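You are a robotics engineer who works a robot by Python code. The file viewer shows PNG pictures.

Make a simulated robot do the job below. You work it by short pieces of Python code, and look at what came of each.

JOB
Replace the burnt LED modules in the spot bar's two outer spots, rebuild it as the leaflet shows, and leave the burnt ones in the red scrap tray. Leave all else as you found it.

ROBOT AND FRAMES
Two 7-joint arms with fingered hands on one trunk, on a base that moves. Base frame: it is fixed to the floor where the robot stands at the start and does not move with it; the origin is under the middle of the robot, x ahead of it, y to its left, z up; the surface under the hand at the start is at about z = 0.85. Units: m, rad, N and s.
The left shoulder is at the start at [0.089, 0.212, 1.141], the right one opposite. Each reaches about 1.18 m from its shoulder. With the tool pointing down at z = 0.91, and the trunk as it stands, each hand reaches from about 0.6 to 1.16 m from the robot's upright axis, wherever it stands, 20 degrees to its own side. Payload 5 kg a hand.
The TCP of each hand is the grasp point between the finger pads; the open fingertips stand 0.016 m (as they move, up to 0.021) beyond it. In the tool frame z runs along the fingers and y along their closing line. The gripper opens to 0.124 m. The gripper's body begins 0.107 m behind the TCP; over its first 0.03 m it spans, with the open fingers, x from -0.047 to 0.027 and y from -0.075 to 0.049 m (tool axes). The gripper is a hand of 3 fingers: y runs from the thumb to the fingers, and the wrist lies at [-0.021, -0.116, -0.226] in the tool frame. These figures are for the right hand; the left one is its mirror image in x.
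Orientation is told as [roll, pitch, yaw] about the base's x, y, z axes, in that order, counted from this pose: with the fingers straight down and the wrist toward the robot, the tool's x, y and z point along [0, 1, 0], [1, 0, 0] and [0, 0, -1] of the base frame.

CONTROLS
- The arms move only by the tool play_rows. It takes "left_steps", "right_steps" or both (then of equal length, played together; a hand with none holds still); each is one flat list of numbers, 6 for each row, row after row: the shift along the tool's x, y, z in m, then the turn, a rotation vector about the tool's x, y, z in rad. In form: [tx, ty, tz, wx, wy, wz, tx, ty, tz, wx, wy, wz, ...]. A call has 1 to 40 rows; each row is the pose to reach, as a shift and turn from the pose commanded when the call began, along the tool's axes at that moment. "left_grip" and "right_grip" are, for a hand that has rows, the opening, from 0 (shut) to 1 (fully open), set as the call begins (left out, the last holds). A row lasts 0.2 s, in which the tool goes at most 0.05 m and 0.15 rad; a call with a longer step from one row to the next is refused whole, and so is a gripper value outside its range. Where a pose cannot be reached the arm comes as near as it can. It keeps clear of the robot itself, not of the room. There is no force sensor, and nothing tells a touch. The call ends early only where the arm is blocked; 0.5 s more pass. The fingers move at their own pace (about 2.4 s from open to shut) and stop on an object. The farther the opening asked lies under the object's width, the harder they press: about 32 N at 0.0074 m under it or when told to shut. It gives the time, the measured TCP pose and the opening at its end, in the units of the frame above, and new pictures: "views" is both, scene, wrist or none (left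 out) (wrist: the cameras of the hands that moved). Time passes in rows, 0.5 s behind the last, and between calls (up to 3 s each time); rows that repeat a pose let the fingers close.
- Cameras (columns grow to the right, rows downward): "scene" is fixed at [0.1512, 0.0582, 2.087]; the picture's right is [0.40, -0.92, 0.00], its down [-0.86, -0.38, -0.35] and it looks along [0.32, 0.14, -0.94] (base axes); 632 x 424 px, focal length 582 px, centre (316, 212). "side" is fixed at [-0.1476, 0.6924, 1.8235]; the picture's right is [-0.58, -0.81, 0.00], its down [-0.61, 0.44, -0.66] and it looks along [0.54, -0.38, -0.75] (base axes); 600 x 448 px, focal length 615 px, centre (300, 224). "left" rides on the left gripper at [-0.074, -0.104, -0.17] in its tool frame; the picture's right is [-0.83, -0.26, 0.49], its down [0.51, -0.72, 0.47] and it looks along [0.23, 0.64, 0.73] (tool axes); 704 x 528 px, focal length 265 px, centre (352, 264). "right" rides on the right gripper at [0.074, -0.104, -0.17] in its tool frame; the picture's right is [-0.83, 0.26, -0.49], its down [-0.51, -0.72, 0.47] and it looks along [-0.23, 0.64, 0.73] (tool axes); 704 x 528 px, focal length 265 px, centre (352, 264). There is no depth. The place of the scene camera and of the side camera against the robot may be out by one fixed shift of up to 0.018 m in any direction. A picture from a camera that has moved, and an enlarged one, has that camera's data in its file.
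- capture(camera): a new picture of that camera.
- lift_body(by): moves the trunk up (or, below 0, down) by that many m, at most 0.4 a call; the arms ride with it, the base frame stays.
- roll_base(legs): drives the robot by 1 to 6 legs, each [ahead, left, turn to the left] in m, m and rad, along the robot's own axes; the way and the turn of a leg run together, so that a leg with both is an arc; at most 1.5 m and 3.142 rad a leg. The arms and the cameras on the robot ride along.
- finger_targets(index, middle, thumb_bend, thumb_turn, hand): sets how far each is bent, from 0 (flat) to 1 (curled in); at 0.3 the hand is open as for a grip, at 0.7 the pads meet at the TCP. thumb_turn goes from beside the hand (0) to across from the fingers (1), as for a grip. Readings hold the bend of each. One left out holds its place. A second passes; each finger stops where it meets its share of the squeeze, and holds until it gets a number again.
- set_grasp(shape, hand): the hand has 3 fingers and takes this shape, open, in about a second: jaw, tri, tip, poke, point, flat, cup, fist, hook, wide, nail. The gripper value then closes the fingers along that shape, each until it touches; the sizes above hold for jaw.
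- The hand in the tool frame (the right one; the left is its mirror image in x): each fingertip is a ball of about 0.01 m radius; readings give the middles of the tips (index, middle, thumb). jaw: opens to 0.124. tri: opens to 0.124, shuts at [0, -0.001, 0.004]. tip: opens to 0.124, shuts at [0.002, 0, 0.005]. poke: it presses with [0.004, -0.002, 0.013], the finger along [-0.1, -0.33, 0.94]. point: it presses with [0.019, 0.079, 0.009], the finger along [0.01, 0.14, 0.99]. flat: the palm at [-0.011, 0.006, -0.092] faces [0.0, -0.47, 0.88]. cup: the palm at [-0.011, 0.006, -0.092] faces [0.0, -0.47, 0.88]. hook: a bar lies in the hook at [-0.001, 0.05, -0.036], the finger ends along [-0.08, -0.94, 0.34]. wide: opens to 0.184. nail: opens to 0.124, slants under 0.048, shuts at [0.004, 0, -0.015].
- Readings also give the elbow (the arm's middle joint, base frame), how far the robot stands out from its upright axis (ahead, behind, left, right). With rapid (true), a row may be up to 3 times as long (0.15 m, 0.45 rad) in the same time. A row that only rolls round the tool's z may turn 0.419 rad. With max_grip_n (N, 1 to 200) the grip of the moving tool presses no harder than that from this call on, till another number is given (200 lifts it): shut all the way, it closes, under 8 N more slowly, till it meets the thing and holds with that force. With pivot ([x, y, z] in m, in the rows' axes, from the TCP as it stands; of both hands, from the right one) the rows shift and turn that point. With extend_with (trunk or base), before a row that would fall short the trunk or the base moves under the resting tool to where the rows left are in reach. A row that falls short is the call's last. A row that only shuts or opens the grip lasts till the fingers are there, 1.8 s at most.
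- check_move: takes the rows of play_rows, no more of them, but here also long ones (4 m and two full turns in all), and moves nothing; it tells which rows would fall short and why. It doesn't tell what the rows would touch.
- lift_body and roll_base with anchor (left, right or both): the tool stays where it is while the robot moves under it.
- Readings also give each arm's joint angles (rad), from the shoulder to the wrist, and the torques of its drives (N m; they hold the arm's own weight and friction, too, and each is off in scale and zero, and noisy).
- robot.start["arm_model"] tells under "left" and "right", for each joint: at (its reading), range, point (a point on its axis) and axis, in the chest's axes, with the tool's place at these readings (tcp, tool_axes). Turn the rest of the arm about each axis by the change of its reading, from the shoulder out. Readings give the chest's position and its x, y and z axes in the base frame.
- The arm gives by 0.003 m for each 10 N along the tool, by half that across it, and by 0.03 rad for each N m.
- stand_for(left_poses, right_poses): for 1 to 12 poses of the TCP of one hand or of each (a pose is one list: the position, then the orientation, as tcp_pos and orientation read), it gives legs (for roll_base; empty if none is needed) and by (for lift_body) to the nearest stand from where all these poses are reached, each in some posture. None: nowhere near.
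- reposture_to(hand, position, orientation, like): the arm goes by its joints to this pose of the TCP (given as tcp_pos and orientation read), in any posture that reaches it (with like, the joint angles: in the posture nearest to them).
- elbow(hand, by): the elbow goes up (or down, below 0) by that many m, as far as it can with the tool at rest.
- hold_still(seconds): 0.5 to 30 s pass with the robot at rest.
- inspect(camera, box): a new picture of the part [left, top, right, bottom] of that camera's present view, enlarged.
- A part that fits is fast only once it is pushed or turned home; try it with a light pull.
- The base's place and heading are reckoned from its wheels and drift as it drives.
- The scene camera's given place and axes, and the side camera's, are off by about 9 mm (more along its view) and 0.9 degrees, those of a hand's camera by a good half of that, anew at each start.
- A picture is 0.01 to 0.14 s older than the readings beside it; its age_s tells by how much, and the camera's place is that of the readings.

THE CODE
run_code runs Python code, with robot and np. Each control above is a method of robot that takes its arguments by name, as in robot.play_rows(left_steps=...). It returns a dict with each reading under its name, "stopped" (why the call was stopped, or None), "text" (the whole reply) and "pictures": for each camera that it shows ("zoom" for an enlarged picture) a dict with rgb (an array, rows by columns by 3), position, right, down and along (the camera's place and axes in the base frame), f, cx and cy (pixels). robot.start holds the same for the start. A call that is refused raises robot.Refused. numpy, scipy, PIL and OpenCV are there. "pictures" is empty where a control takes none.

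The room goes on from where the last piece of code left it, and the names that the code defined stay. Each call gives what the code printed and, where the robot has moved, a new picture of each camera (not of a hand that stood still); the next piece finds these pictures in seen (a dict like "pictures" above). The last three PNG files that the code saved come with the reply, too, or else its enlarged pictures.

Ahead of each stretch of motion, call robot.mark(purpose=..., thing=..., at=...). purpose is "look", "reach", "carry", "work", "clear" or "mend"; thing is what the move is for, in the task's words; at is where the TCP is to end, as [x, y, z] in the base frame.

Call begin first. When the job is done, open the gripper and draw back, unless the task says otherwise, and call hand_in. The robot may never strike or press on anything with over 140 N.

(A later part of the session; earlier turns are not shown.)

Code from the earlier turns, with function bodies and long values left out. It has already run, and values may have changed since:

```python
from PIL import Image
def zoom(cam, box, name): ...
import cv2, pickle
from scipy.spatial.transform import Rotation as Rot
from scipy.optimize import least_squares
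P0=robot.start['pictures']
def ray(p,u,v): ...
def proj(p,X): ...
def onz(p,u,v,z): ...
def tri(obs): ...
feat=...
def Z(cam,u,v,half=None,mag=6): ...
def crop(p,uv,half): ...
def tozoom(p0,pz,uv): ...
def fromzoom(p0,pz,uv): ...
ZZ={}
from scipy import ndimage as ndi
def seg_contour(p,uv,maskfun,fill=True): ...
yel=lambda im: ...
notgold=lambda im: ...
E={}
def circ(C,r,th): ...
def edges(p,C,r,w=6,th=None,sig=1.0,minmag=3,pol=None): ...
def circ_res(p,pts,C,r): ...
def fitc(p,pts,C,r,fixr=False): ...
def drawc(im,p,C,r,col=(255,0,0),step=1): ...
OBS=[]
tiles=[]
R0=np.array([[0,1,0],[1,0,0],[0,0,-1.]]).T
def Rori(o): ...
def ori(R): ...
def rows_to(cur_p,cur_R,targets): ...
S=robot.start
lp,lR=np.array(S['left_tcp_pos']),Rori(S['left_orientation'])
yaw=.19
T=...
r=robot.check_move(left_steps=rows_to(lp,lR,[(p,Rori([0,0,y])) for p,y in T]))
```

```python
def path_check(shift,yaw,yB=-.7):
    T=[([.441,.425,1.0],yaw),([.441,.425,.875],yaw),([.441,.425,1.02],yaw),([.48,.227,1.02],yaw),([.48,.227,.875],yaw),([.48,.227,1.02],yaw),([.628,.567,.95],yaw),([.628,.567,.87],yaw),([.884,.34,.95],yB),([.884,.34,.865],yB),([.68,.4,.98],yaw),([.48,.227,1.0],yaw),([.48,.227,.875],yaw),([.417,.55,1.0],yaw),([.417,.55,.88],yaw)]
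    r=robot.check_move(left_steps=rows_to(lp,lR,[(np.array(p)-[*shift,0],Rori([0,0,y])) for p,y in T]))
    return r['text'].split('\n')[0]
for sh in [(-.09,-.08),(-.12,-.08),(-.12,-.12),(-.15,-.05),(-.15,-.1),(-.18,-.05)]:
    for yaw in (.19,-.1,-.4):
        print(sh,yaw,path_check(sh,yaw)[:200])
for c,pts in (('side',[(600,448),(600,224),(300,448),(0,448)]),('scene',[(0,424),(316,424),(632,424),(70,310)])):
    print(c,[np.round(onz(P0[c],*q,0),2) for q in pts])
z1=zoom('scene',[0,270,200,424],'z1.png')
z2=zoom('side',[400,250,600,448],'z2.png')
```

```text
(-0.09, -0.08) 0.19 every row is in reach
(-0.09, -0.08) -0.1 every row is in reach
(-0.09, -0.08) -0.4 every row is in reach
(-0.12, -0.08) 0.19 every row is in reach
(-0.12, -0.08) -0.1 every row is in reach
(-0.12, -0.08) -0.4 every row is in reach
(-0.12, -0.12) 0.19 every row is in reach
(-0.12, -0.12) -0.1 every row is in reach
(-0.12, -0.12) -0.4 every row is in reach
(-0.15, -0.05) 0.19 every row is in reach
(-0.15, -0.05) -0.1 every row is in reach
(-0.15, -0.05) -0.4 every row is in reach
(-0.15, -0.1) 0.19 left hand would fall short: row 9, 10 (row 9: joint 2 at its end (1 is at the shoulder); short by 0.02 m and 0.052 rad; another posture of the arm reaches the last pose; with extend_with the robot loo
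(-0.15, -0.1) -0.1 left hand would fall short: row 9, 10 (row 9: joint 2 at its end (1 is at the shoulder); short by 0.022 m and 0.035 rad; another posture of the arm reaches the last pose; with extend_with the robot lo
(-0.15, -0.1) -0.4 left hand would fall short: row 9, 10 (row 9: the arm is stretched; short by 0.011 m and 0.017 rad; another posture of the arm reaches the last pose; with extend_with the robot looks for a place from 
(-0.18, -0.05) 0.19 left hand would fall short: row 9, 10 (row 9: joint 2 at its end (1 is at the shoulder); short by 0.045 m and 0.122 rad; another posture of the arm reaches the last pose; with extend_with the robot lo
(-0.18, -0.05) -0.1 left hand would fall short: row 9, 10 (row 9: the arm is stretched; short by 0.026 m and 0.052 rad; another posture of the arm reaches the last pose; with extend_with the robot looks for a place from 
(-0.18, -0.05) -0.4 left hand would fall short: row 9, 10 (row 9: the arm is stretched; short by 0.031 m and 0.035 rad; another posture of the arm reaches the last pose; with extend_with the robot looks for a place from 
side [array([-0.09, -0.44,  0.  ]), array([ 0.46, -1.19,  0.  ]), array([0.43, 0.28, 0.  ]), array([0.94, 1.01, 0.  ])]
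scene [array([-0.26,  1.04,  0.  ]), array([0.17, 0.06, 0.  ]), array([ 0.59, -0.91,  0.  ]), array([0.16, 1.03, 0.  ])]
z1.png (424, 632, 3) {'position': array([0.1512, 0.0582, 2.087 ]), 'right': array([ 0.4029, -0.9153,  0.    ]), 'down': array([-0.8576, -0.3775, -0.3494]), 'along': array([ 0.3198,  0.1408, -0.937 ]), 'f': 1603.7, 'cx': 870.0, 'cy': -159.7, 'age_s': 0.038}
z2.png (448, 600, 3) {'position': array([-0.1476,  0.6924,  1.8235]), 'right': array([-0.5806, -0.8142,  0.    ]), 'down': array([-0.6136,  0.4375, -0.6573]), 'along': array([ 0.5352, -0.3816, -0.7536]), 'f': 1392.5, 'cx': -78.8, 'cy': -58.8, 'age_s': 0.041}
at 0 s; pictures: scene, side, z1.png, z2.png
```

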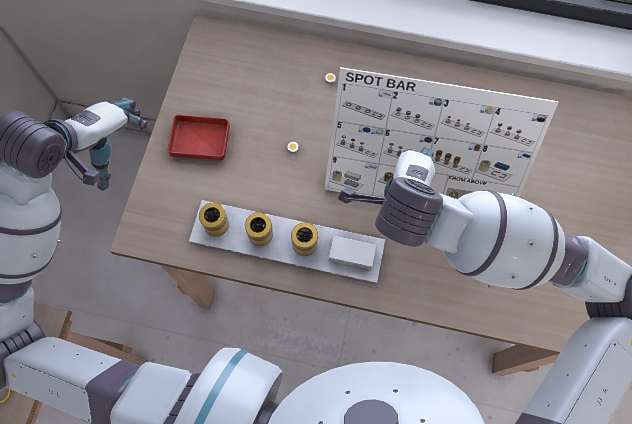

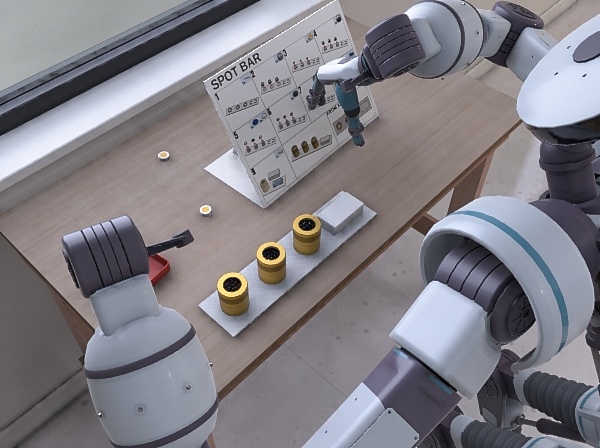

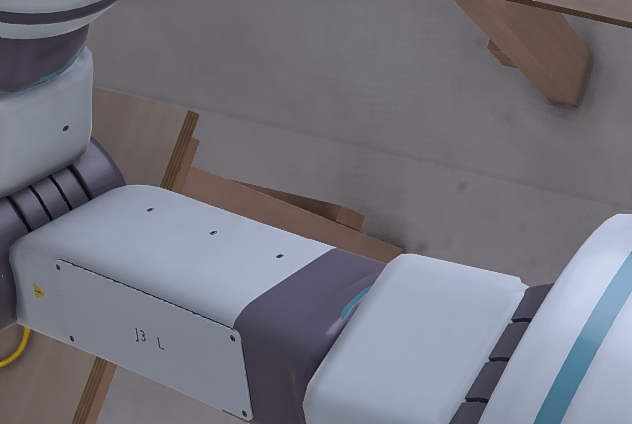

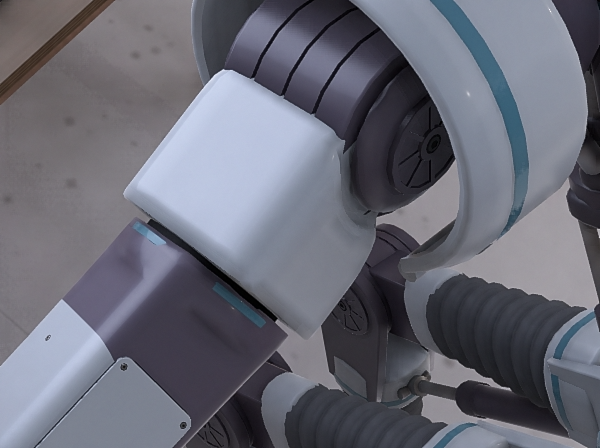

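```python
print(path_check((-.11,-.10),0.0))
robot.mark(purpose='reach',thing='sleeve of the left outer spot (stand where both outer spots are in reach)',at=[0.348,0.51,1.043])
r=robot.roll_base(legs=[[-0.11,-0.10,0.0]]);print(r['text'])
ST=r
```

```text
every row is in reach
time_s: 2.1
left_tcp_pos: [0.3493, 0.5115, 1.0415]
left_orientation: [0.0, 0.0, -0.001]
left_gripper_width: 0.1237
left_shape: jaw
left_bend: [0.3, 0.3, 0.3, 0.97]
left_fingertips: [[-0.0086, 0.0719, 0.0042], [0.016, 0.0708, 0.0045], [-0.0007, -0.0715, 0.0017]]
left_joint angles: [0.232, 1.077, 1.096, 2.136, 1.37, -1.744, 0.117]
left_joint torques: [5.74, 33.25, 11.4, 3.41, 0.06, 1.28, 0.03]
left_elbow: [-0.0764, 0.5486, 0.9485]
right_tcp_pos: [0.4868, -0.0209, 1.0363]
right_orientation: [0.0, 0.0, 0.0]
right_gripper_width: 0.124
right_shape: jaw
right_bend: [0.3, 0.3, 0.3, 0.97]
right_fingertips: [[0.0089, 0.0706, 0.0042], [-0.0165, 0.0718, 0.0052], [-0.0006, -0.0718, 0.002]]
right_joint angles: [2.042, 0.368, -1.168, 2.183, -2.143, 1.998, -1.602]
right_joint torques: [38.21, 3.74, 14.87, -3.05, -1.48, -0.5, 0.11]
right_elbow: [0.4344, -0.4511, 1.1038]
trunk travel left (down, up): [-0.333, 0.231]
robot x, y, heading: [-0.1112, -0.1019, 0.001]
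stands out: [0.692, 0.288, 0.736, 0.436]
chest position: [-0.0372, -0.0992, 1.152]
chest axes: [[0.8345, 0.0002, -0.551], [-0.0005, 1.0, -0.0003], [0.551, 0.0005, 0.8345]]
at 2 s; pictures: scene, right, left, side
```

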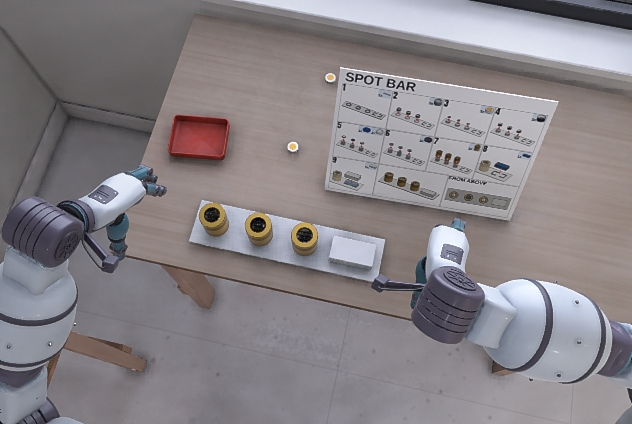

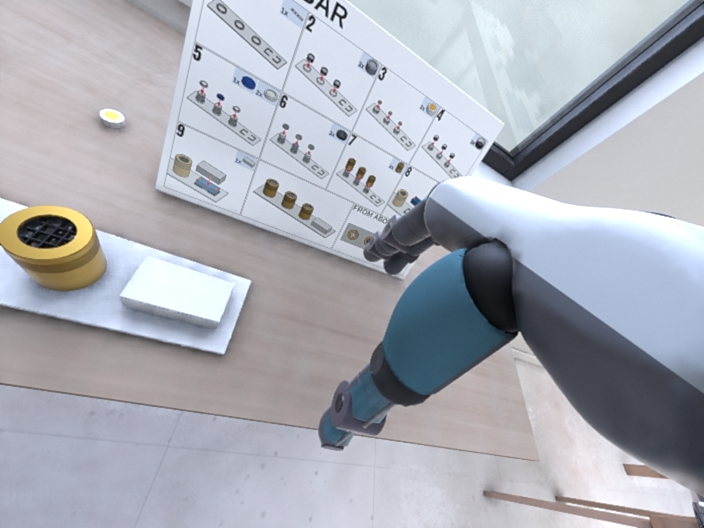

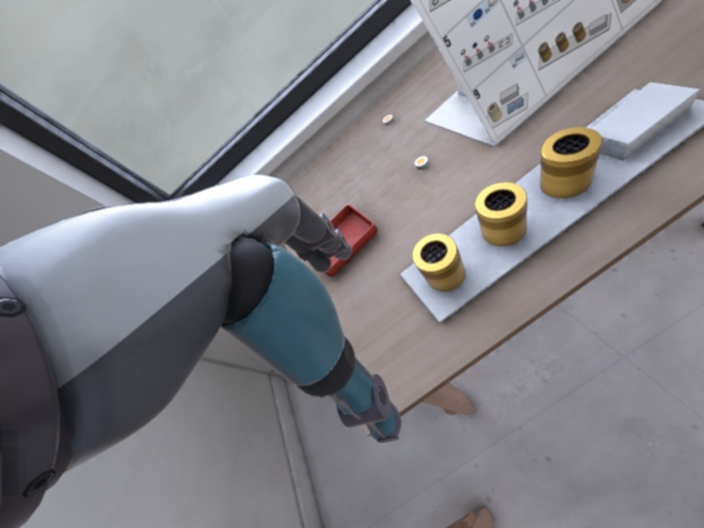

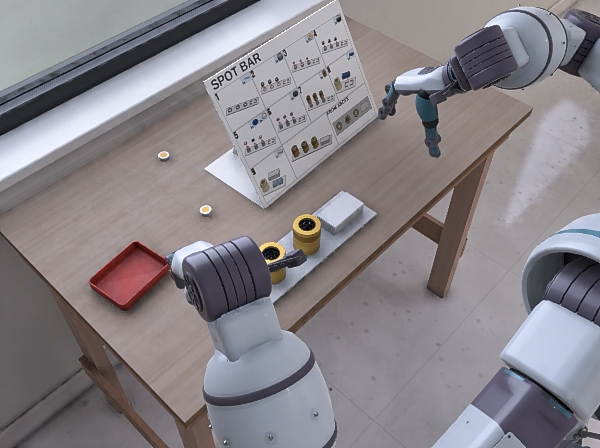

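```python
P1=dict(seen)
for c in P1: print(c,{k:v for k,v in P1[c].items() if k!='rgb'})
print({k:v for k,v in ST.items() if k not in('text','pictures')})
z1=zoom('scene',[430,160,535,230],'z1.png')
z2=zoom('left',[395,170,545,330],'z2.png')
z3=zoom('right',[0,185,140,310],'z3.png')
```

```text
scene {'position': array([0.1512, 0.0582, 2.087 ]), 'right': array([ 0.4029, -0.9153,  0.    ]), 'down': array([-0.8576, -0.3775, -0.3494]), 'along': array([ 0.3198,  0.1408, -0.937 ]), 'f': 582.5, 'cx': 316.0, 'cy': 212.0, 'age_s': 0.042}
right {'position': array([0.3829, 0.0505, 1.206 ]), 'right': array([ 0.2611, -0.8297,  0.4933]), 'down': array([-0.7205, -0.5076, -0.4725]), 'along': array([ 0.6425, -0.2321, -0.7303]), 'f': 265.2, 'cx': 352.0, 'cy': 264.0, 'age_s': 0.024}
left {'position': array([0.2459, 0.4392, 1.212 ]), 'right': array([-0.2605, -0.831 , -0.4915]), 'down': array([-0.7224,  0.5056, -0.4718]), 'along': array([ 0.6406,  0.2321, -0.7319]), 'f': 265.2, 'cx': 352.0, 'cy': 264.0, 'age_s': 0.033}
side {'position': array([-0.1476,  0.6924,  1.8235]), 'right': array([-0.5806, -0.8142,  0.    ]), 'down': array([-0.6136,  0.4375, -0.6573]), 'along': array([ 0.5352, -0.3816, -0.7536]), 'f': 615.4, 'cx': 300.0, 'cy': 224.0, 'age_s': 0.045}
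{'stopped': None, 'time_s': 2.1, 'left_tcp_pos': [0.3493, 0.5115, 1.0415], 'left_orientation': [0.0, 0.0, -0.001], 'left_gripper_width': 0.1237, 'left_shape': 'jaw', 'left_bend': [0.3, 0.3, 0.3, 0.97], 'left_fingertips': [[-0.0086, 0.0719, 0.0042], [0.016, 0.0708, 0.0045], [-0.0007, -0.0715, 0.0017]], 'left_joint angles': [0.232, 1.077, 1.096, 2.136, 1.37, -1.744, 0.117], 'left_joint torques': [5.74, 33.25, 11.4, 3.41, 0.06, 1.28, 0.03], 'left_elbow': [-0.0764, 0.5486, 0.9485], 'right_tcp_pos': [0.4868, -0.0209, 1.0363], 'right_orientation': [0.0, 0.0, 0.0], 'right_gripper_width': 0.124, 'right_shape': 'jaw', 'right_bend': [0.3, 0.3, 0.3, 0.97], 'right_fingertips': [[0.0089, 0.0706, 0.0042], [-0.0165, 0.0718, 0.0052], [-0.0006, -0.0718, 0.002]], 'right_joint angles': [2.042, 0.368, -1.168, 2.183, -2.143, 1.998, -1.602], 'right_joint torques': [38.21, 3.74, 14.87, -3.05, -1.48, -0.5, 0.11], 'right_elbow': [0.4344, -0.4511, 1.1038], 'trunk travel left (down, up)': [-0.333, 0.231], 'robot x, y, heading': [-0.1112, -0.1019, 0.001], 'stands out': [0.692, 0.288, 0.736, 0.436], 'chest position': [-0.0372, -0.0992, 1.152], 'chest axes': [[0.8345, 0.0002, -0.551], [-0.0005, 1.0, -0.0003], [0.551, 0.0005, 0.8345]]}
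z1.png (424, 632, 3) {'position': array([0.1512, 0.0582, 2.087 ]), 'right': array([ 0.4029, -0.9153,  0.    ]), 'down': array([-0.8576, -0.3775, -0.3494]), 'along': array([ 0.3198,  0.1408, -0.937 ]), 'f': 3505.9, 'cx': -686.2, 'cy': 314.3, 'age_s': 0.042}
z2.png (528, 704, 3) {'position': array([0.2459, 0.4392, 1.212 ]), 'right': array([-0.2605, -0.831 , -0.4915]), 'down': array([-0.7224,  0.5056, -0.4718]), 'along': array([ 0.6406,  0.2321, -0.7319]), 'f': 875.3, 'cx': -37.4, 'cy': 310.2, 'age_s': 0.033}
z3.png (528, 704, 3) {'position': array([0.3829, 0.0505, 1.206 ]), 'right': array([ 0.2611, -0.8297,  0.4933]), 'down': array([-0.7205, -0.5076, -0.4725]), 'along': array([ 0.6425, -0.2321, -0.7303]), 'f': 1120.4, 'cx': 1486.8, 'cy': 333.7, 'age_s': 0.024}
at 2 s; pictures: z1.png, z2.png, z3.png
```

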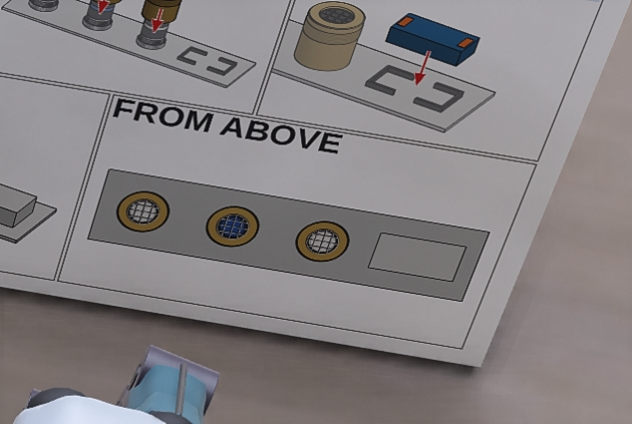

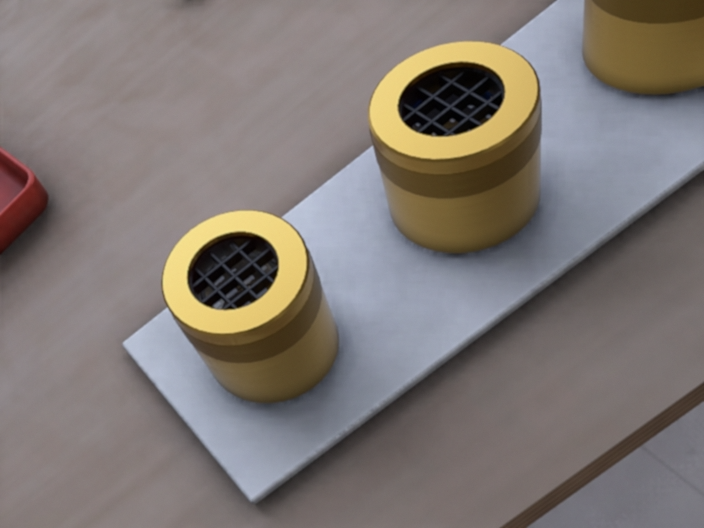

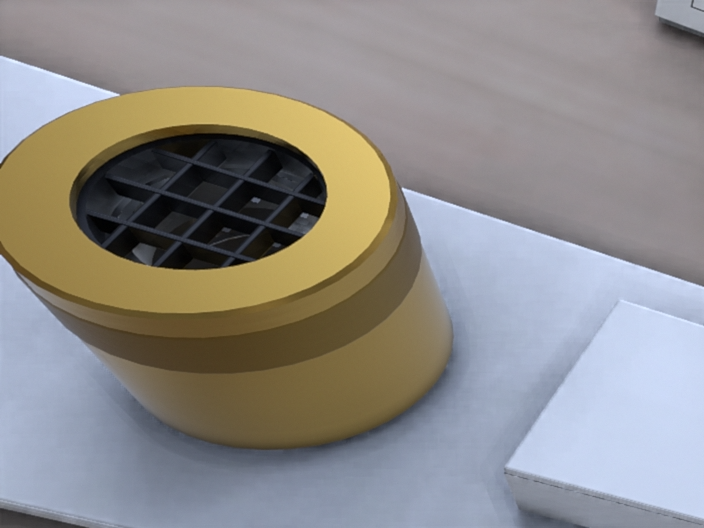

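```python
CAL={c:np.zeros(6) for c in ['scene','side','left','right']}
DR=np.zeros(3)
def cor(p,c,ep=1,cal=None,dr=None):
    x=(CAL if cal is None else cal)[c]
    R=np.stack([p['right'],p['down'],p['along']],1);R=Rot.from_matrix(R).as_matrix()
    pos=np.array(p['position'])+R@x[:3];R=R@Rot.from_rotvec(x[3:]).as_matrix()
    if ep==0 and c in('left','right'):
        d=DR if dr is None else dr
        Rz=Rot.from_rotvec([0,0,d[2]]).as_matrix();pos=Rz@pos+[d[0],d[1],0];R=Rz@R
    q=dict(p);q.update(position=pos,right=R[:,0],down=R[:,1],along=R[:,2]);return q
OBJ={'ledA':np.array([.681,.347,.868]),'ledB':np.array([.884,.34,.868]),'s1':np.array([.441,.425,.93]),'s2':np.array([.46,.327,.93]),'s3':np.array([.48,.227,.93])}
RAD={'y':.008,'in':.0175}
def near_half(p,C,span=1.75,n=60):
    a=np.arctan2(p['position'][1]-C[1],p['position'][0]-C[0]);return a+np.linspace(-span,span,n)
def inview(p,X,m=10):
    uv=proj(p,X);H,W=p['rgb'].shape[:2]
    return m<uv[0]<W-m and m<uv[1]<H-m and (X-p['position'])@p['along']>0
def observe(cam,pfull,k,kind,ep=1,w0=16):
    C=OBJ[k].copy();r=RAD[kind];pc=cor(pfull,cam,ep)
    if not inview(pc,C): return None
    d=np.linalg.norm(C-pc['position']);mag=float(np.clip(150/(pc['f']*r/d),1.5,6))
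    pz=Z(cam,*proj(pc,C),mag=mag);p=cor(pz,cam,ep)
    if kind=='y':
        im=cv2.GaussianBlur(p['rgb'],(0,0),1).astype(float);m=(im[...,0]-im[...,2])>70
        lab,n=ndi.label(m)
        if n==0: return None
        cs=np.array(ndi.center_of_mass(m,lab,range(1,n+1)))[:,::-1];i=np.linalg.norm(cs-proj(p,C),axis=1).argmin()
        C=onz(p,*(cs[i]+.5),C[2])
        for w in (6,4):
            pts=edges(p,C,r,w,pol=(0,0,1));C,_,e=fitc(p,pts,C,r,True)
    else:
        for w in (w0,8):
            pts=edges(p,C,r,w,pol=(.7,.7,0));C,_,e=fitc(p,pts,C,r,True)
        pts=edges(p,C,r,4,pol=(.7,.7,0),th=near_half(p,C));C,_,e=fitc(p,pts,C,r,True)
        pts=np.vstack([pts,edges(p,C,r,2.5,pol=(.7,.7,0),th=near_half(p,C,1.3,30)+np.pi)]);C,_,e=fitc(p,pts,C,r,True)
    im=p['rgb'].copy()
    for q in pts: cv2.circle(im,(int(q[0]),int(q[1])),1,(255,0,0),-1)
    h=int(p['f']*r/d*1.8)+10
    im,_=crop(dict(rgb=im),np.clip(proj(p,C),0,[im.shape[1]-1,im.shape[0]-1]),h);im=cv2.resize(im,(240,240),interpolation=cv2.INTER_AREA)
    print(cam,k,C,len(pts),round(e,2))
    return dict(k=k,kind=kind,cam=cam,ep=ep,p={a:b for a,b in pz.items() if a!='rgb'},pts=pts,tile=im,C=C,view=id(pfull))
def sheet(tiles,name='t.png',n=4):
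    tiles=list(tiles)
    while len(tiles)%n: tiles.append(np.zeros_like(tiles[0]))
    Image.fromarray(np.vstack([np.hstack(tiles[i:i+n]) for i in range(0,len(tiles),n)])).save(name)
OB=[]
for k,kind,c,p,pts in OBS:
    if c in('left','right') and kind=='in':
        C,_,_=fitc(p,pts,onz(p,*pts.mean(0),.93),.0175,True)
        pts=edges(p,C,.0175,6,pol=(.7,.7,0),th=near_half(p,C));C,_,e=fitc(p,pts,C,.0175,True)
        pts=np.vstack([pts,edges(p,C,.0175,3,pol=(.7,.7,0),th=near_half(p,C,1.3,30)+np.pi)])
        if k=='s2': continue
    OB.append(dict(k=k,kind=kind,cam=c,ep=0,p={a:b for a,b in p.items() if a!='rgb'},pts=pts,view=c+'0'))
new=[observe('left',P1['left'],k,'y' if k[0]=='l' else 'in',w0=24) for k in OBJ]+[observe('right',P1['right'],k,'y' if k[0]=='l' else 'in',w0=24) for k in ['ledA','s3']]
new=[o for o in new if o]
sheet([o['tile'] for o in new])
```

```text
left ledA [0.6799 0.3477 0.868 ] 90 0.24
left ledB [0.8862 0.3394 0.868 ] 90 0.25
left s1 [0.4407 0.4239 0.93  ] 90 1.4
left s2 [0.4583 0.3275 0.93  ] 90 1.39
left s3 [0.476  0.2312 0.93  ] 90 1.32
right ledA [0.6827 0.3481 0.868 ] 90 0.25
right s3 [0.4795 0.2248 0.93  ] 90 1.16
at 2 s; pictures: t.png
```

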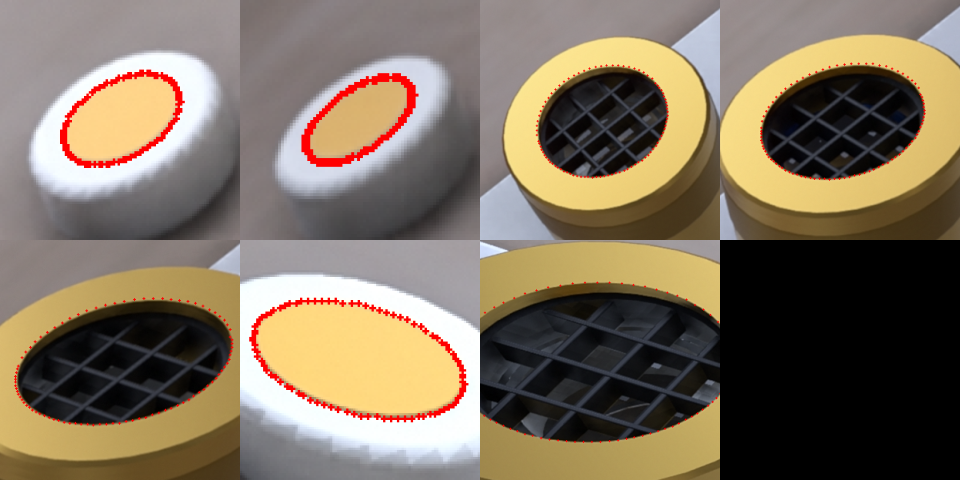

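```python
RAD['in']=.017
new=[observe('left',P1['left'],k,'y' if k[0]=='l' else 'in',w0=24) for k in OBJ]+[observe('right',P1['right'],k,'y' if k[0]=='l' else 'in',w0=24) for k in ['ledA','s3']]
new=[o for o in new if o]
sheet([o['tile'] for o in new])
OB=[]
for k,kind,c,p,pts in OBS:
    if c in('left','right') and kind=='in':
        if k=='s2': continue
        C,_,_=fitc(p,pts,onz(p,*pts.mean(0),.93),.017,True)
        pts=edges(p,C,.017,6,pol=(.7,.7,0),th=near_half(p,C));C,_,e=fitc(p,pts,C,.017,True)
        pts=np.vstack([pts,edges(p,C,.017,3,pol=(.7,.7,0),th=near_half(p,C,1.3,30)+np.pi)])
    OB.append(dict(k=k,kind=kind,cam=c,ep=0,p={a:b for a,b in p.items() if a!='rgb'},pts=pts,view=c+'0'))
OB+=new
def BA(verbose=True,extra=None):
    global DR
    cams=list(CAL);keys=list(OBJ);views=sorted({str(o['view']) for o in OB if o['cam'] in('left','right')})
    def unpack(x):
        cal={c:x[6*i:6*i+6] for i,c in enumerate(cams)};j=24
        dr=x[j:j+3];j+=3
        obj={k:x[j+3*i:j+3*i+3] for i,k in enumerate(keys)};j+=3*len(keys)
        rad={'y':x[j],'in':x[j+1]};j+=2
        vw={v:x[j+6*i:j+6*i+6] for i,v in enumerate(views)}
        return cal,dr,obj,rad,vw
    x0=np.concatenate([CAL[c] for c in cams]+[DR]+[OBJ[k] for k in keys]+[[RAD['y'],RAD['in']]]+[np.zeros(6)]*len(views))
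    def f(x,rep=False):
        cal,dr,obj,rad,vw=unpack(x);res=[]
        for o in OB:
            c=o['cam'];cc={c:cal[c]+vw.get(str(o['view']),0)}
            p=cor(o['p'],c,o['ep'],cc,dr);e=circ_res(p,o['pts'],obj[o['k']],rad[o['kind']])
            if rep: print(c,o['ep'],o['k'],round(float(np.median(abs(e))),2),end='; ')
            e=np.sign(e)*np.sqrt(2*(np.sqrt(1+e**2)-1))
            res.append(e/.4/np.sqrt(len(e)/4))
        for c in cams:
            res.append(cal[c]/(([.012]*3+[.011]*3) if c in('scene','side') else ([.003]*3+[.006]*3)))
        res.append(dr/[.004,.004,.004])
        for v in views: res.append(vw[v]/([.0004]*3+[.0007]*3))
        res.append(np.array([obj['ledA'][2]-obj['ledB'][2],obj['s1'][2]-obj['s2'][2],obj['s3'][2]-obj['s2'][2]])/1e-4)
        res.append((obj['s1']+obj['s3']-2*obj['s2'])/1e-3)
        if extra: res.append(extra(cal,obj))
        return np.concatenate(res)
    s=least_squares(f,x0,x_scale=1e-3)
    cal,dr,obj,rad,vw=unpack(s.x);CAL.update(cal);DR=dr;OBJ.update(obj);RAD.update(rad)
    sd=unpack(np.sqrt(np.diag(np.linalg.inv(s.jac.T@s.jac))))
    if verbose:
        f(s.x,True);print();print('cost',s.cost)
        for c in cams: print(c,cal[c],sd[0][c])
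        print('drift',dr,rad)
        for k in keys: print(k,obj[k],sd[2][k])
BA()
```

```text
left ledA [0.6799 0.3477 0.868 ] 90 0.23
left ledB [0.8862 0.3394 0.868 ] 90 0.25
left s1 [0.4402 0.424  0.93  ] 90 0.2
left s2 [0.4579 0.3277 0.93  ] 90 0.22
left s3 [0.4755 0.2314 0.93  ] 90 0.17
right ledA [0.6828 0.3481 0.868 ] 90 0.29
right s3 [0.4792 0.2245 0.93  ] 88 1.24
scene 0 ledA 0.1; side 0 ledA 0.15; left 0 ledA 0.17; right 0 ledA 0.18; scene 0 ledB 0.11; side 0 ledB 0.18; left 0 ledB 0.23; scene 0 s1 0.07; side 0 s1 0.12; left 0 s1 0.25; scene 0 s2 0.08; side 0 s2 0.1; scene 0 s3 0.07; side 0 s3 0.1; right 0 s3 0.88; left 1 ledA 0.2; left 1 ledB 0.23; left 1 s1 0.12; left 1 s2 0.17; left 1 s3 0.12; right 1 ledA 0.27; right 1 s3 0.29; 
cost 46.54728415183151
scene [-0.0074  0.0097  0.0102 -0.0023  0.0074  0.0003] [0.0042 0.0036 0.0063 0.0027 0.0033 0.0035]
side [-0.0032 -0.0056 -0.0237 -0.0051  0.0031 -0.0004] [0.0036 0.0027 0.0064 0.0016 0.003  0.0028]
left [ 0.0014 -0.002  -0.0015 -0.0079 -0.0013 -0.0059] [0.0023 0.0023 0.0022 0.002  0.0023 0.0028]
right [-0.0021 -0.0006  0.0016 -0.0112 -0.0021  0.0053] [0.0024 0.0022 0.0023 0.0024 0.0035 0.0034]
drift [0.0007 0.0007 0.0013] {'y': np.float64(0.007994498671100423), 'in': np.float64(0.017269518017952176)}
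ledA [0.6832 0.3479 0.8642] [0.0036 0.0026 0.0035]
ledB [0.8896 0.3416 0.8642] [0.005  0.0031 0.0035]
s1 [0.4424 0.4227 0.9257] [0.0025 0.0025 0.0031]
s2 [0.4612 0.3249 0.9257] [0.0025 0.0023 0.0031]
s3 [0.48   0.2272 0.9257] [0.0025 0.0022 0.0031]
at 2 s; pictures: t.png
```

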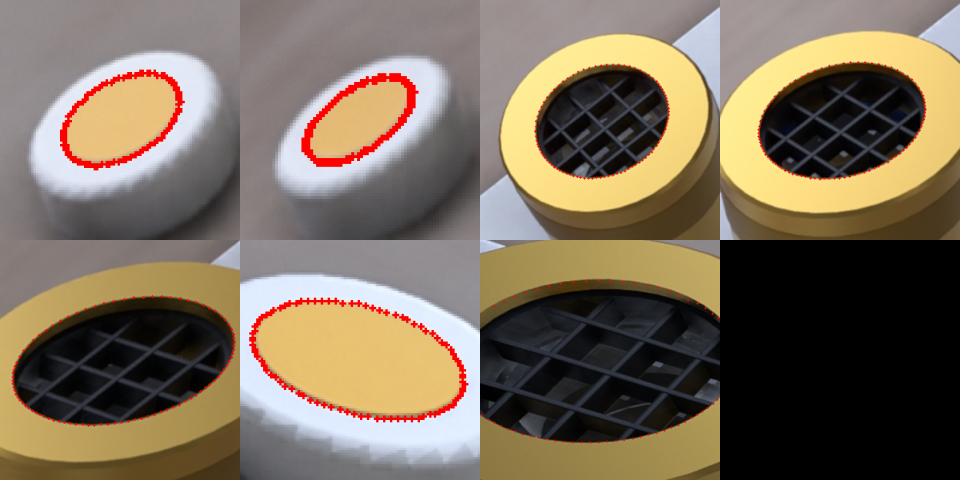

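```python
def profile(p,C,rs,zs,th):
    """mean colour gradient on circles of radius rs at heights zs"""
    im=cv2.GaussianBlur(p['rgb'].astype(np.float32),(0,0),.8);out=[]
    for r,z in zip(rs,zs):
        a=proj(p,circ([C[0],C[1],z],r,th))-.5
        out.append([ndi.map_coordinates(im[...,c],[a[:,1],a[:,0]],order=1).mean() for c in range(3)])
    return np.array(out)
def peaks(xs,v,thr=.15):
    g=np.linalg.norm(np.gradient(v,axis=0),axis=1);o=[]
    for i in range(1,len(g)-1):
        if g[i]>g[i-1] and g[i]>=g[i+1] and g[i]>thr*g.max(): o.append((round(float(xs[i]),4),round(float(g[i]),1)))
    return o
pz=cor(Z('left',500,212,mag=6),'left');C=OBJ['s2']
a=np.arctan2(pz['position'][1]-C[1],pz['position'][0]-C[0])
rs=np.arange(.02,.036,.0001)
for da in (np.pi/2,-np.pi/2,0): print('r',da,peaks(rs,profile(pz,C,rs,0*rs+C[2],a+da+np.linspace(-.1,.1,9))))
zs=np.arange(.845,.93,.0002)
print('z',peaks(zs,profile(pz,C,0*zs+.03,zs,a+np.linspace(-.3,.3,19)),.08))
pl=cor(Z('right',112,118,mag=6),'right');C=OBJ['ledA']
a=np.arctan2(pl['position'][1]-C[1],pl['position'][0]-C[0])
rs=np.arange(.005,.02,.0001)
for da in (np.pi/2,-np.pi/2,0): print('r',da,peaks(rs,profile(pl,C,rs,0*rs+C[2],a+da+np.linspace(-.1,.1,9))))
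zs=np.arange(.845,.865,.0002)
print('z',peaks(zs,profile(pl,C,0*zs+.013,zs,a+np.linspace(-.3,.3,19)),.08))
im=pl['rgb'].copy()
for z in (.8638,.8538): drawc(im,pl,[C[0],C[1],z],.013)
im,_=crop(dict(rgb=im),proj(pl,C),120);Image.fromarray(cv2.resize(im,None,fx=3,fy=3,interpolation=cv2.INTER_CUBIC)).save('a.png')
im=pz['rgb'].copy();C=OBJ['s2']
for z in (C[2],.858): drawc(im,pz,[C[0],C[1],z],.03)
Image.fromarray(im).save('b.png')
```

```text
r 1.5707963267948966 [(0.0269, 40.3), (0.0276, 39.2)]
r -1.5707963267948966 [(0.0269, 22.2), (0.0277, 6.2)]
r 0 [(0.0268, 27.7), (0.0336, 5.5)]
z [(0.8632, 4.2), (0.866, 4.1), (0.9052, 8.2), (0.9208, 7.6), (0.9278, 3.4)]
r 1.5707963267948966 [(0.0078, 22.3), (0.0126, 30.4)]
r -1.5707963267948966 [(0.0081, 30.3), (0.0116, 5.0), (0.0126, 16.2)]
r 0 [(0.0078, 12.2), (0.0085, 24.5), (0.0128, 6.1), (0.0132, 6.3), (0.0136, 6.1), (0.0148, 5.7)]
z [(0.846, 1.3), (0.848, 2.6), (0.852, 7.6), (0.8538, 14.9), (0.8556, 2.8), (0.8628, 14.5), (0.8638, 14.3)]
at 2 s; pictures: a.png, b.png
```

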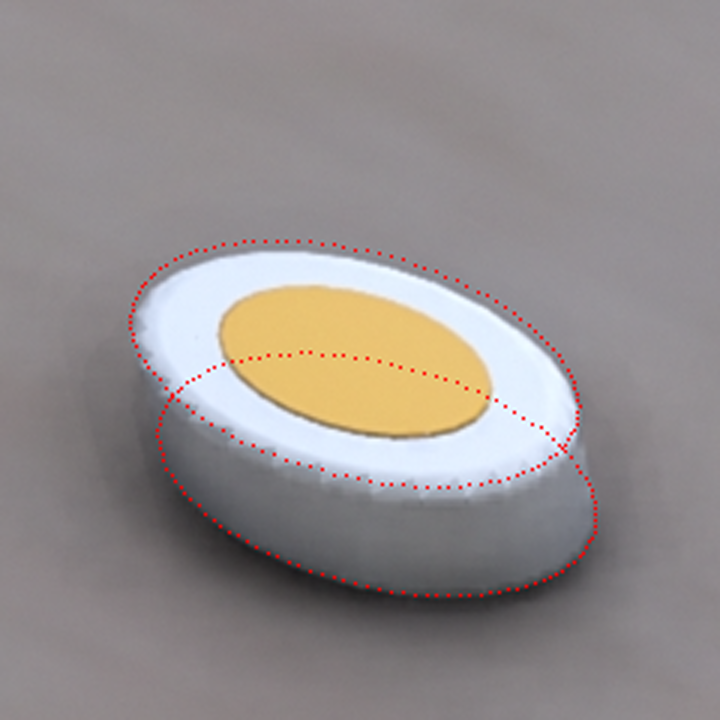

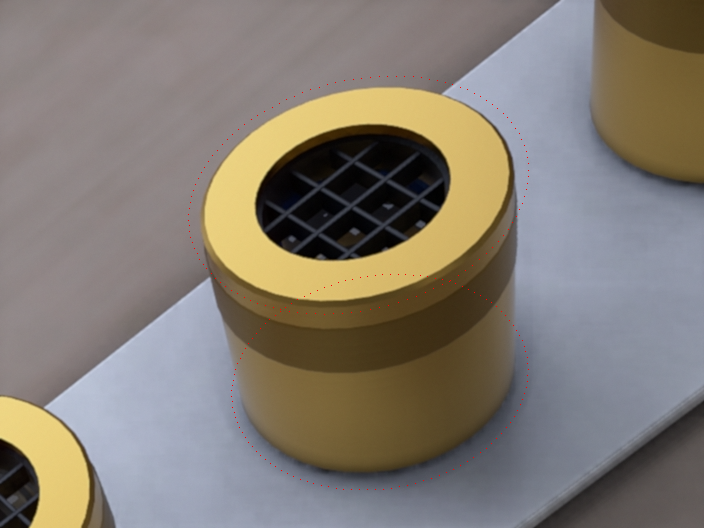

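```python
def sph(p,C,r,n=60):
    o=np.array(p['position']);d=C-o;L=np.linalg.norm(d);d/=L
    a=np.cross(d,[0,0,1.]);a/=np.linalg.norm(a);b=np.cross(d,a);th=np.linspace(0,2*np.pi,n,endpoint=False)
    rr=r*np.sqrt(1-r*r/L/L);cc=C-d*r*r/L
    return proj(p,cc+rr*(np.cos(th)[:,None]*a+np.sin(th)[:,None]*b))
tp=np.array(ST['left_tcp_pos']);tR=Rori(ST['left_orientation'])
tips=tp+np.array(ST['left_fingertips'])@tR.T
tl=[]
for uv in [(335,248),(385,422)]:
    pz=Z('left',*uv);im=pz['rgb'].copy()
    for p,col in((pz,(0,255,0)),(cor(pz,'left'),(255,0,0))):
        for t in tips:
            for q in sph(p,t,.01): cv2.circle(im,(int(q[0]),int(q[1])),1,col,-1)
    tl.append(im)
Image.fromarray(tl[0]).save('a.png');Image.fromarray(tl[1]).save('b.png')
```

```text
at 2 s; pictures: a.png, b.png
```

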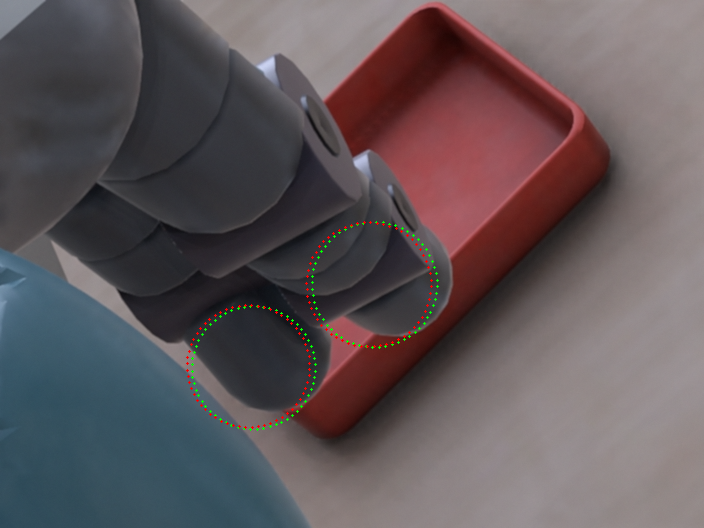

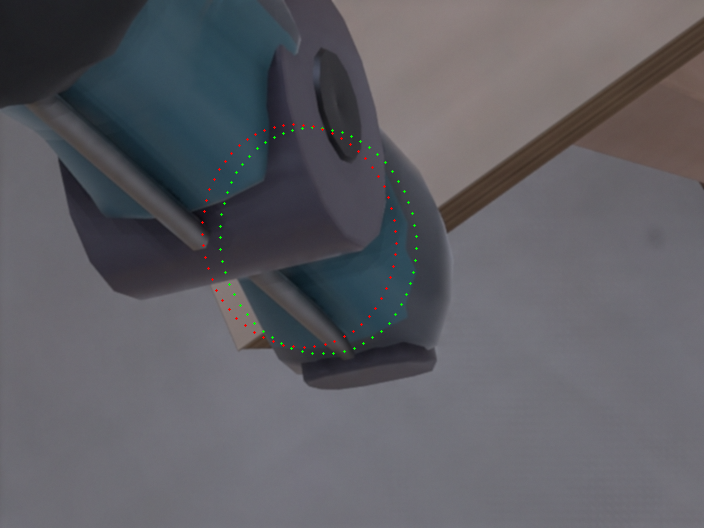

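```python
def snap(p,pts,cen,w=6,sig=1.5):
    im=cv2.GaussianBlur(p['rgb'].astype(np.float32),(0,0),sig);s=np.arange(-w,w+.01,.25);out=[]
    for a in np.array(pts,float):
        n=a-cen;n/=np.linalg.norm(n);q=a+s[:,None]*n-.5
        v=np.stack([ndi.map_coordinates(im[...,c],[q[:,1],q[:,0]],order=1) for c in range(3)],-1)
        m=np.linalg.norm(np.gradient(ndi.gaussian_filter1d(v,2,axis=0),axis=0),axis=1);out.append(a+s[m.argmax()]*n)
    return np.array(out)
pa=Z('left',335,248);pb=Z('left',385,422)
ei=snap(pa,[(440,238),(448,253),(452,272),(449,295),(440,312),(425,326),(408,335),(390,335),(372,330)],np.array([392,275]))
em=snap(pa,[(329,345),(328,365),(320,385),(305,400),(290,408),(272,410),(252,406),(235,397)],np.array([272,352]))
et=snap(pb,[(395,142),(412,162),(428,188),(438,212),(450,250),(452,280),(449,310),(443,335)],np.array([345,260]))
def sph_fit(p,pts,r):
    D=np.array([ray(p,*q)[1] for q in pts]);return D
for nm,p,e,t in (('index',pa,ei,tips[0]),('middle',pa,em,tips[1]),('thumb',pb,et,tips[2])):
    pc=cor(p,'left');D=sph_fit(pc,e,0);o=pc['position'];L=np.linalg.norm(t-o)
    def f(x):
        c=x[:3];return np.r_[np.linalg.norm(np.cross(D,c-o),axis=1)-x[3],np.linalg.norm(c-o)-L]
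    s=least_squares(f,[*t,.01],x_scale=1e-3);print(nm,'shift(tool)',tR.T@(s.x[:3]-t),'r',s.x[3],np.abs(s.fun).max())
    s=least_squares(lambda x:f(np.r_[x,.0098]),t,x_scale=1e-3);print('   r fixed',tR.T@(s.x[:3]-t),np.abs(s.fun).max())
# the right hand for comparison
tpr=np.array(ST['right_tcp_pos']);tRr=Rori(ST['right_orientation']);tipsr=tpr+np.array(ST['right_fingertips'])@tRr.T
tl=[]
for uv in [(704-335,248),(704-385,422)]:
    pz=Z('right',*uv);im=pz['rgb'].copy()
    for p,col in((pz,(0,255,0)),(cor(pz,'right'),(255,0,0))):
        for t in tipsr:
            for q in sph(p,t,.01): cv2.circle(im,(int(q[0]),int(q[1])),1,col,-1)
    tl.append(im[:,::-1])
Image.fromarray(tl[0]).save('a.png');Image.fromarray(tl[1]).save('b.png')
```

```text
index shift(tool) [-0.0039 -0.0002  0.0016] r 0.009365752443949122 0.00018776369067653037
   r fixed [-0.0037  0.0001  0.0012] 0.0003377841378900612
middle shift(tool) [-0.0042  0.0009  0.0012] r 0.009524952559905278 0.00040414274071888523
   r fixed [-0.0042  0.0012  0.001 ] 0.00047142153258469995
thumb shift(tool) [-0.0003 -0.0026  0.0006] r 0.013976180455100028 0.0001356382378528611
   r fixed [-0.0047 -0.003   0.0024] 0.0008752914681422874
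at 2 s; pictures: a.png, b.png
```

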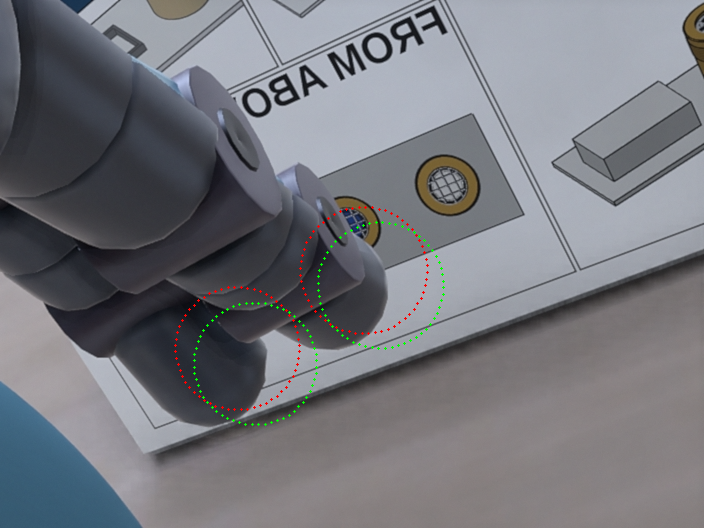

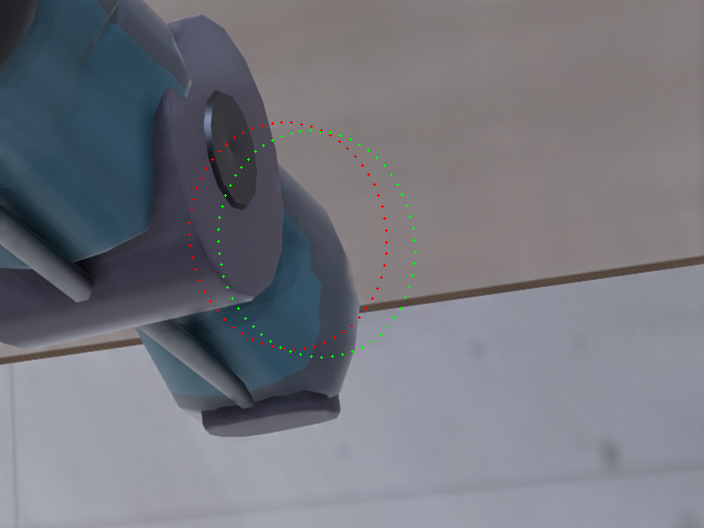

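```python
pra=Z('right',704-335,248);prb=Z('right',704-385,422)
mir=lambda L:[(704-u,v) for u,v in L]
eir=snap(pra,mir([(378,253),(384,268),(387,288),(383,310),(374,327),(358,341),(340,348),(322,348),(306,343)]),np.array([704-327,290]))
emr=snap(pra,mir([(266,362),(264,382),(256,402),(243,416),(227,424),(208,426),(190,422),(172,413)]),np.array([704-208,368]))
etr=snap(prb,mir([(298,180),(315,198),(333,225),(346,255),(356,290),(359,318),(355,350),(348,378)]),np.array([704-250,300]))
strip=lambda p:{a:b for a,b in p.items() if a!='rgb'}
def tips_from_cam(p,cam,tipsT,offx=.073):
    # tool pose from the picture's camera pose
    Rc=Rot.from_matrix(np.stack([p['right'],p['down'],p['along']],1)).as_matrix()
    R=Rc@RCT[cam].T
    pos=np.array(p['position'])-R@OFF[cam]
    return pos+np.array(tipsT)@R.T
RCT={};OFF={'left':np.array([-.0728,-.1036,-.1698]),'right':np.array([.0728,-.1036,-.1698])}
for cam in('left','right'):
    Rs=[]
    for S_,P_ in((robot.start,P0),(ST,P1)):
        p=P_[cam];Rc=Rot.from_matrix(np.stack([p['right'],p['down'],p['along']],1)).as_matrix()
        Rs.append(Rori(S_[cam+'_orientation']).T@Rc)
    RCT[cam]=Rot.from_matrix(np.array(Rs)).mean().as_matrix();print(RCT[cam].T)
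TIPOB=[]
for cam,pa_,pb_,es in(('left',pa,pb,(ei,em,et)),('right',pra,prb,(eir,emr,etr))):
    T=tips_from_cam(pa_,cam,ST[cam+'_fingertips'])
    TIPOB+=[(cam,strip(pa_),es[0],T[0],.0095,.0006),(cam,strip(pa_),es[1],T[1],.0095,.0006),(cam,strip(pb_),es[2],T[2],.012,.002)]
def tipres(cal,obj,rep=False):
    out=[];th=[]
    for cam,p,e,t,r,sg in TIPOB:
        pc=cor(p,cam,1,cal)
        D=(e[:,:1]-pc['cx'])/pc['f']*pc['right']+(e[:,1:]-pc['cy'])/pc['f']*pc['down']+pc['along'];D/=np.linalg.norm(D,axis=1)[:,None]
        d=np.linalg.norm(np.cross(D,t-pc['position']),axis=1)
        if rep: print(cam,np.round(d*1e3,1))
        out.append((d-r)/sg/np.sqrt(len(d)/2))
        if r>.011: th.append(d)
    out.append((th[0]-th[1])/.0006/2)
    return np.concatenate(out)
BA(extra=tipres);tipres(CAL,OBJ,True);
```

```text
[[-0.8314 -0.2603  0.491 ]
 [ 0.5051 -0.7226  0.4721]
 [ 0.2319  0.6404  0.7322]]
[[-0.8301  0.2604 -0.4931]
 [-0.5068 -0.7213  0.4722]
 [-0.2327  0.6418  0.7307]]
scene 0 ledA 0.11; side 0 ledA 0.14; left 0 ledA 0.17; right 0 ledA 0.18; scene 0 ledB 0.12; side 0 ledB 0.17; left 0 ledB 0.24; scene 0 s1 0.07; side 0 s1 0.13; left 0 s1 0.26; scene 0 s2 0.07; side 0 s2 0.1; scene 0 s3 0.07; side 0 s3 0.1; right 0 s3 0.87; left 1 ledA 0.2; left 1 ledB 0.23; left 1 s1 0.13; left 1 s2 0.18; left 1 s3 0.14; right 1 ledA 0.3; right 1 s3 0.35; 
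cost 53.84866699463718
scene [-0.0096  0.0081  0.0122 -0.0015  0.0055 -0.0005] [0.0037 0.0031 0.0022 0.0026 0.003  0.0018]
side [-0.006  -0.0053 -0.0248 -0.0058  0.0019 -0.0011] [0.0025 0.0018 0.0021 0.0016 0.0022 0.0014]
left [-0.0028 -0.0008 -0.001  -0.0089 -0.0027 -0.0063] [0.0005 0.0005 0.0016 0.0013 0.0018 0.0015]
right [-0.0053 -0.0034  0.0013 -0.0111 -0.0062  0.0073] [0.0007 0.0005 0.0018 0.0017 0.0027 0.002 ]
drift [0.0004 0.0006 0.0012] {'y': np.float64(0.007984294433296093), 'in': np.float64(0.017245387318437465)}
ledA [0.6831 0.3531 0.8655] [0.0022 0.0006 0.0022]
ledB [0.8891 0.3471 0.8655] [0.0029 0.0008 0.0022]
s1 [0.4426 0.4274 0.9269] [0.0015 0.0006 0.002 ]
s2 [0.4615 0.3297 0.9269] [0.0015 0.0005 0.002 ]
s3 [0.4804 0.2322 0.9268] [0.0015 0.0005 0.002 ]
left [ 9.4  9.4  9.9 10.2 10.2 10.3 10.3 10.1  9.8]
left [10.1  9.7  9.4  9.8  9.1  9.   8.9  8.8]
left [ 9.8  9.9 10.4 11.  11.8 12.5 13.3 14. ]
right [8.9 8.9 8.8 8.8 8.8 8.9 9.  9.1 9.4]
right [ 9.8  9.7  9.5  9.4  9.1 10.   9.2  9.2]
right [ 9.7 10.  10.6 11.2 12.  12.8 13.6 14.1]
at 2 s; pictures: 099_zoom.png, 100_zoom.png
```

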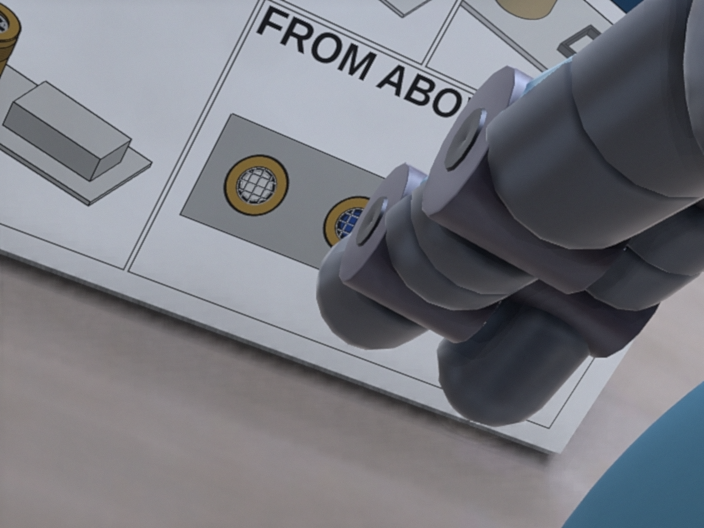

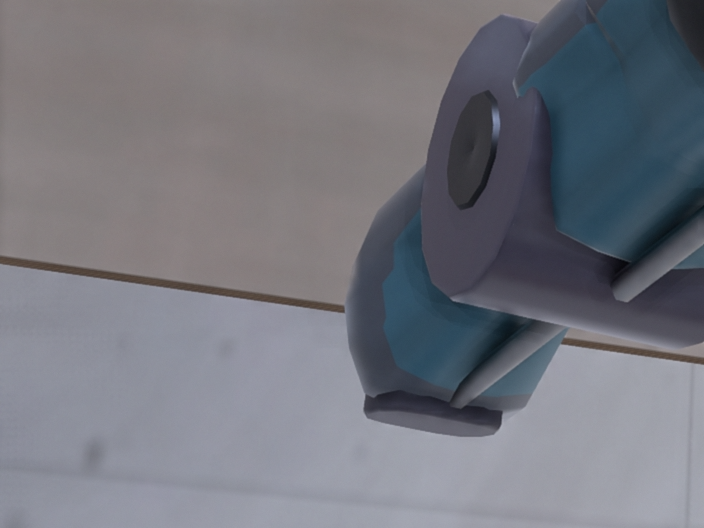

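```python
CMD={'left':[np.array([.3494,.5118,1.042]),Rori([0,0,0])],'right':[np.array([.4866,-.0216,1.0363]),Rori([0,0,0.001])]}
LOG=[]
def plan(hand,way,v=.04,acc=.012,blend=.03,vend=None,vstart=None,wmax=.12):
    """way: list of (xyz, yaw or R). Rounded polyline, eased in and out; returns poses per row."""
    P=[CMD[hand][0]]+[np.array(w[0],float) for w in way]
    Rs=[CMD[hand][1]]+[Rori([0,0,w[1]]) if np.isscalar(w[1]) else w[1] for w in way]
    X=[np.r_[p,Rot.from_matrix(R@Rs[0].T).as_rotvec()*v/wmax] for p,R in zip(P,Rs)]
    pts=[X[0]]
    for i in range(1,len(X)-1):
        a,b=X[i-1]-X[i],X[i+1]-X[i];la,lb=np.linalg.norm(a),np.linalg.norm(b)
        bl=way[i-1][2] if len(way[i-1])>2 else blend
        A=X[i]+a/la*min(bl,la*.5);B=X[i]+b/lb*min(bl,lb*.5)
        for t in np.linspace(0,1,12): pts.append((1-t)**2*A+2*t*(1-t)*X[i]+t*t*B)
    pts.append(X[-1]);pts=np.array(pts);s=np.r_[0,np.cumsum(np.linalg.norm(np.diff(pts,axis=0),axis=1))];L=s[-1]
    g=np.linspace(0,L,2000);vv=np.minimum(v,np.minimum(np.sqrt(2*acc*g+(acc*.3)**2),np.sqrt(2*acc*(L-g)+(acc*.3)**2)))
    if vend: vv=np.minimum(vv,np.sqrt(vend[0]**2+2*acc*np.maximum(L-g-vend[1],0)))
    if vstart: vv=np.minimum(vv,np.sqrt(vstart[0]**2+2*acc*np.maximum(g-vstart[1],0)))
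    t=np.r_[0,np.cumsum(np.diff(g)/(.5*(vv[1:]+vv[:-1])))];n=max(1,int(np.ceil(t[-1])))
    ss=np.interp(np.arange(1,n+1)*t[-1]/n,t,g)
    Y=np.stack([np.interp(ss,s,pts[:,j]) for j in range(6)],1)
    return [(y[:3],Rot.from_rotvec(y[3:]*wmax/v).as_matrix()@Rs[0]) for y in Y]
def show(r,hand='left'):
    tp=np.array(r[hand+'_tcp_pos']);R=Rori(r[hand+'_orientation'])
    print('t',r['time_s'],'stopped',r['stopped'],'tcp',tp,'err mm',np.round((tp-CMD[hand][0])*1e3,1),'ori',r[hand+'_orientation'],'w',r[hand+'_gripper_width'])
    print('  tips',r[hand+'_fingertips'],'bend',r[hand+'_bend'])
    print('  q',r[hand+'_joint angles'],'elbow',r[hand+'_elbow'],'tau',r[hand+'_joint torques'])
def play(hand,poses,grip=None,force=None,quiet=False,views=None):
    global LAST
    kw={hand+'_steps':rows_to(*CMD[hand],poses)}
    if grip is not None: kw[hand+'_grip']=float(grip)
    if force is not None: kw['max_grip_n']=force
    if views: kw['views']=views
    r=robot.play_rows(**kw);CMD[hand]=[np.array(poses[-1][0]),poses[-1][1]];LAST=r
    LOG.append((hand,CMD[hand][0].copy(),CMD[hand][1].copy(),{k:v for k,v in r.items() if k!='pictures'}))
    if not quiet or r['stopped']: show(r,hand)
    if r['stopped']: print(r['text']);raise RuntimeError('stopped: '+str(r['stopped']))
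    return r
def move(way,hand='left',grip=None,force=None,quiet=False,**kw):
    ps=plan(hand,way,**kw)
    assert len(ps)<=40,len(ps)
    return play(hand,ps,grip,force,quiet)
def grip(g,force=None,hand='left',n=1,quiet=False): return play(hand,[tuple(CMD[hand])]*n,g,force,quiet)
def check(way,hand='left',**kw):
    return robot.check_move(**{hand+'_steps':rows_to(*CMD[hand],plan(hand,way,**kw))})['text'].split('\n')[0]
s1=OBJ['s1'].copy()
GX=.002   # the part's centre lies this far along tool x (base y) from the TCP
way=[([s1[0],s1[1]-GX,1.01],0),([s1[0],s1[1]-GX,.962],0)]
print(check(way),len(plan('left',way)))
robot.mark(purpose='reach',thing='sleeve of the left outer spot',at=[float(s1[0]),float(s1[1]-GX),.912])
r=move(way,grip=.72)
```

```text
every row is in reach 8
t 4.2 stopped None tcp [0.442  0.4252 0.9626] err mm [-0.6 -0.2  0.6] ori [0.0, 0.0, -0.001] w 0.0881
  tips [[-0.0082, 0.0542, 0.0049], [0.0148, 0.0535, 0.0055], [-0.0001, -0.0552, 0.0042]] bend [0.42, 0.41, 0.42, 0.99]
  q [0.218, 1.196, 0.733, 2.196, 1.229, -1.442, 0.356] elbow [-0.0518, 0.5695, 0.9885] tau [10.12, 30.62, 14.44, 3.93, -0.22, 1.25, 0.0]
at 4 s; pictures: scene, left, side
```

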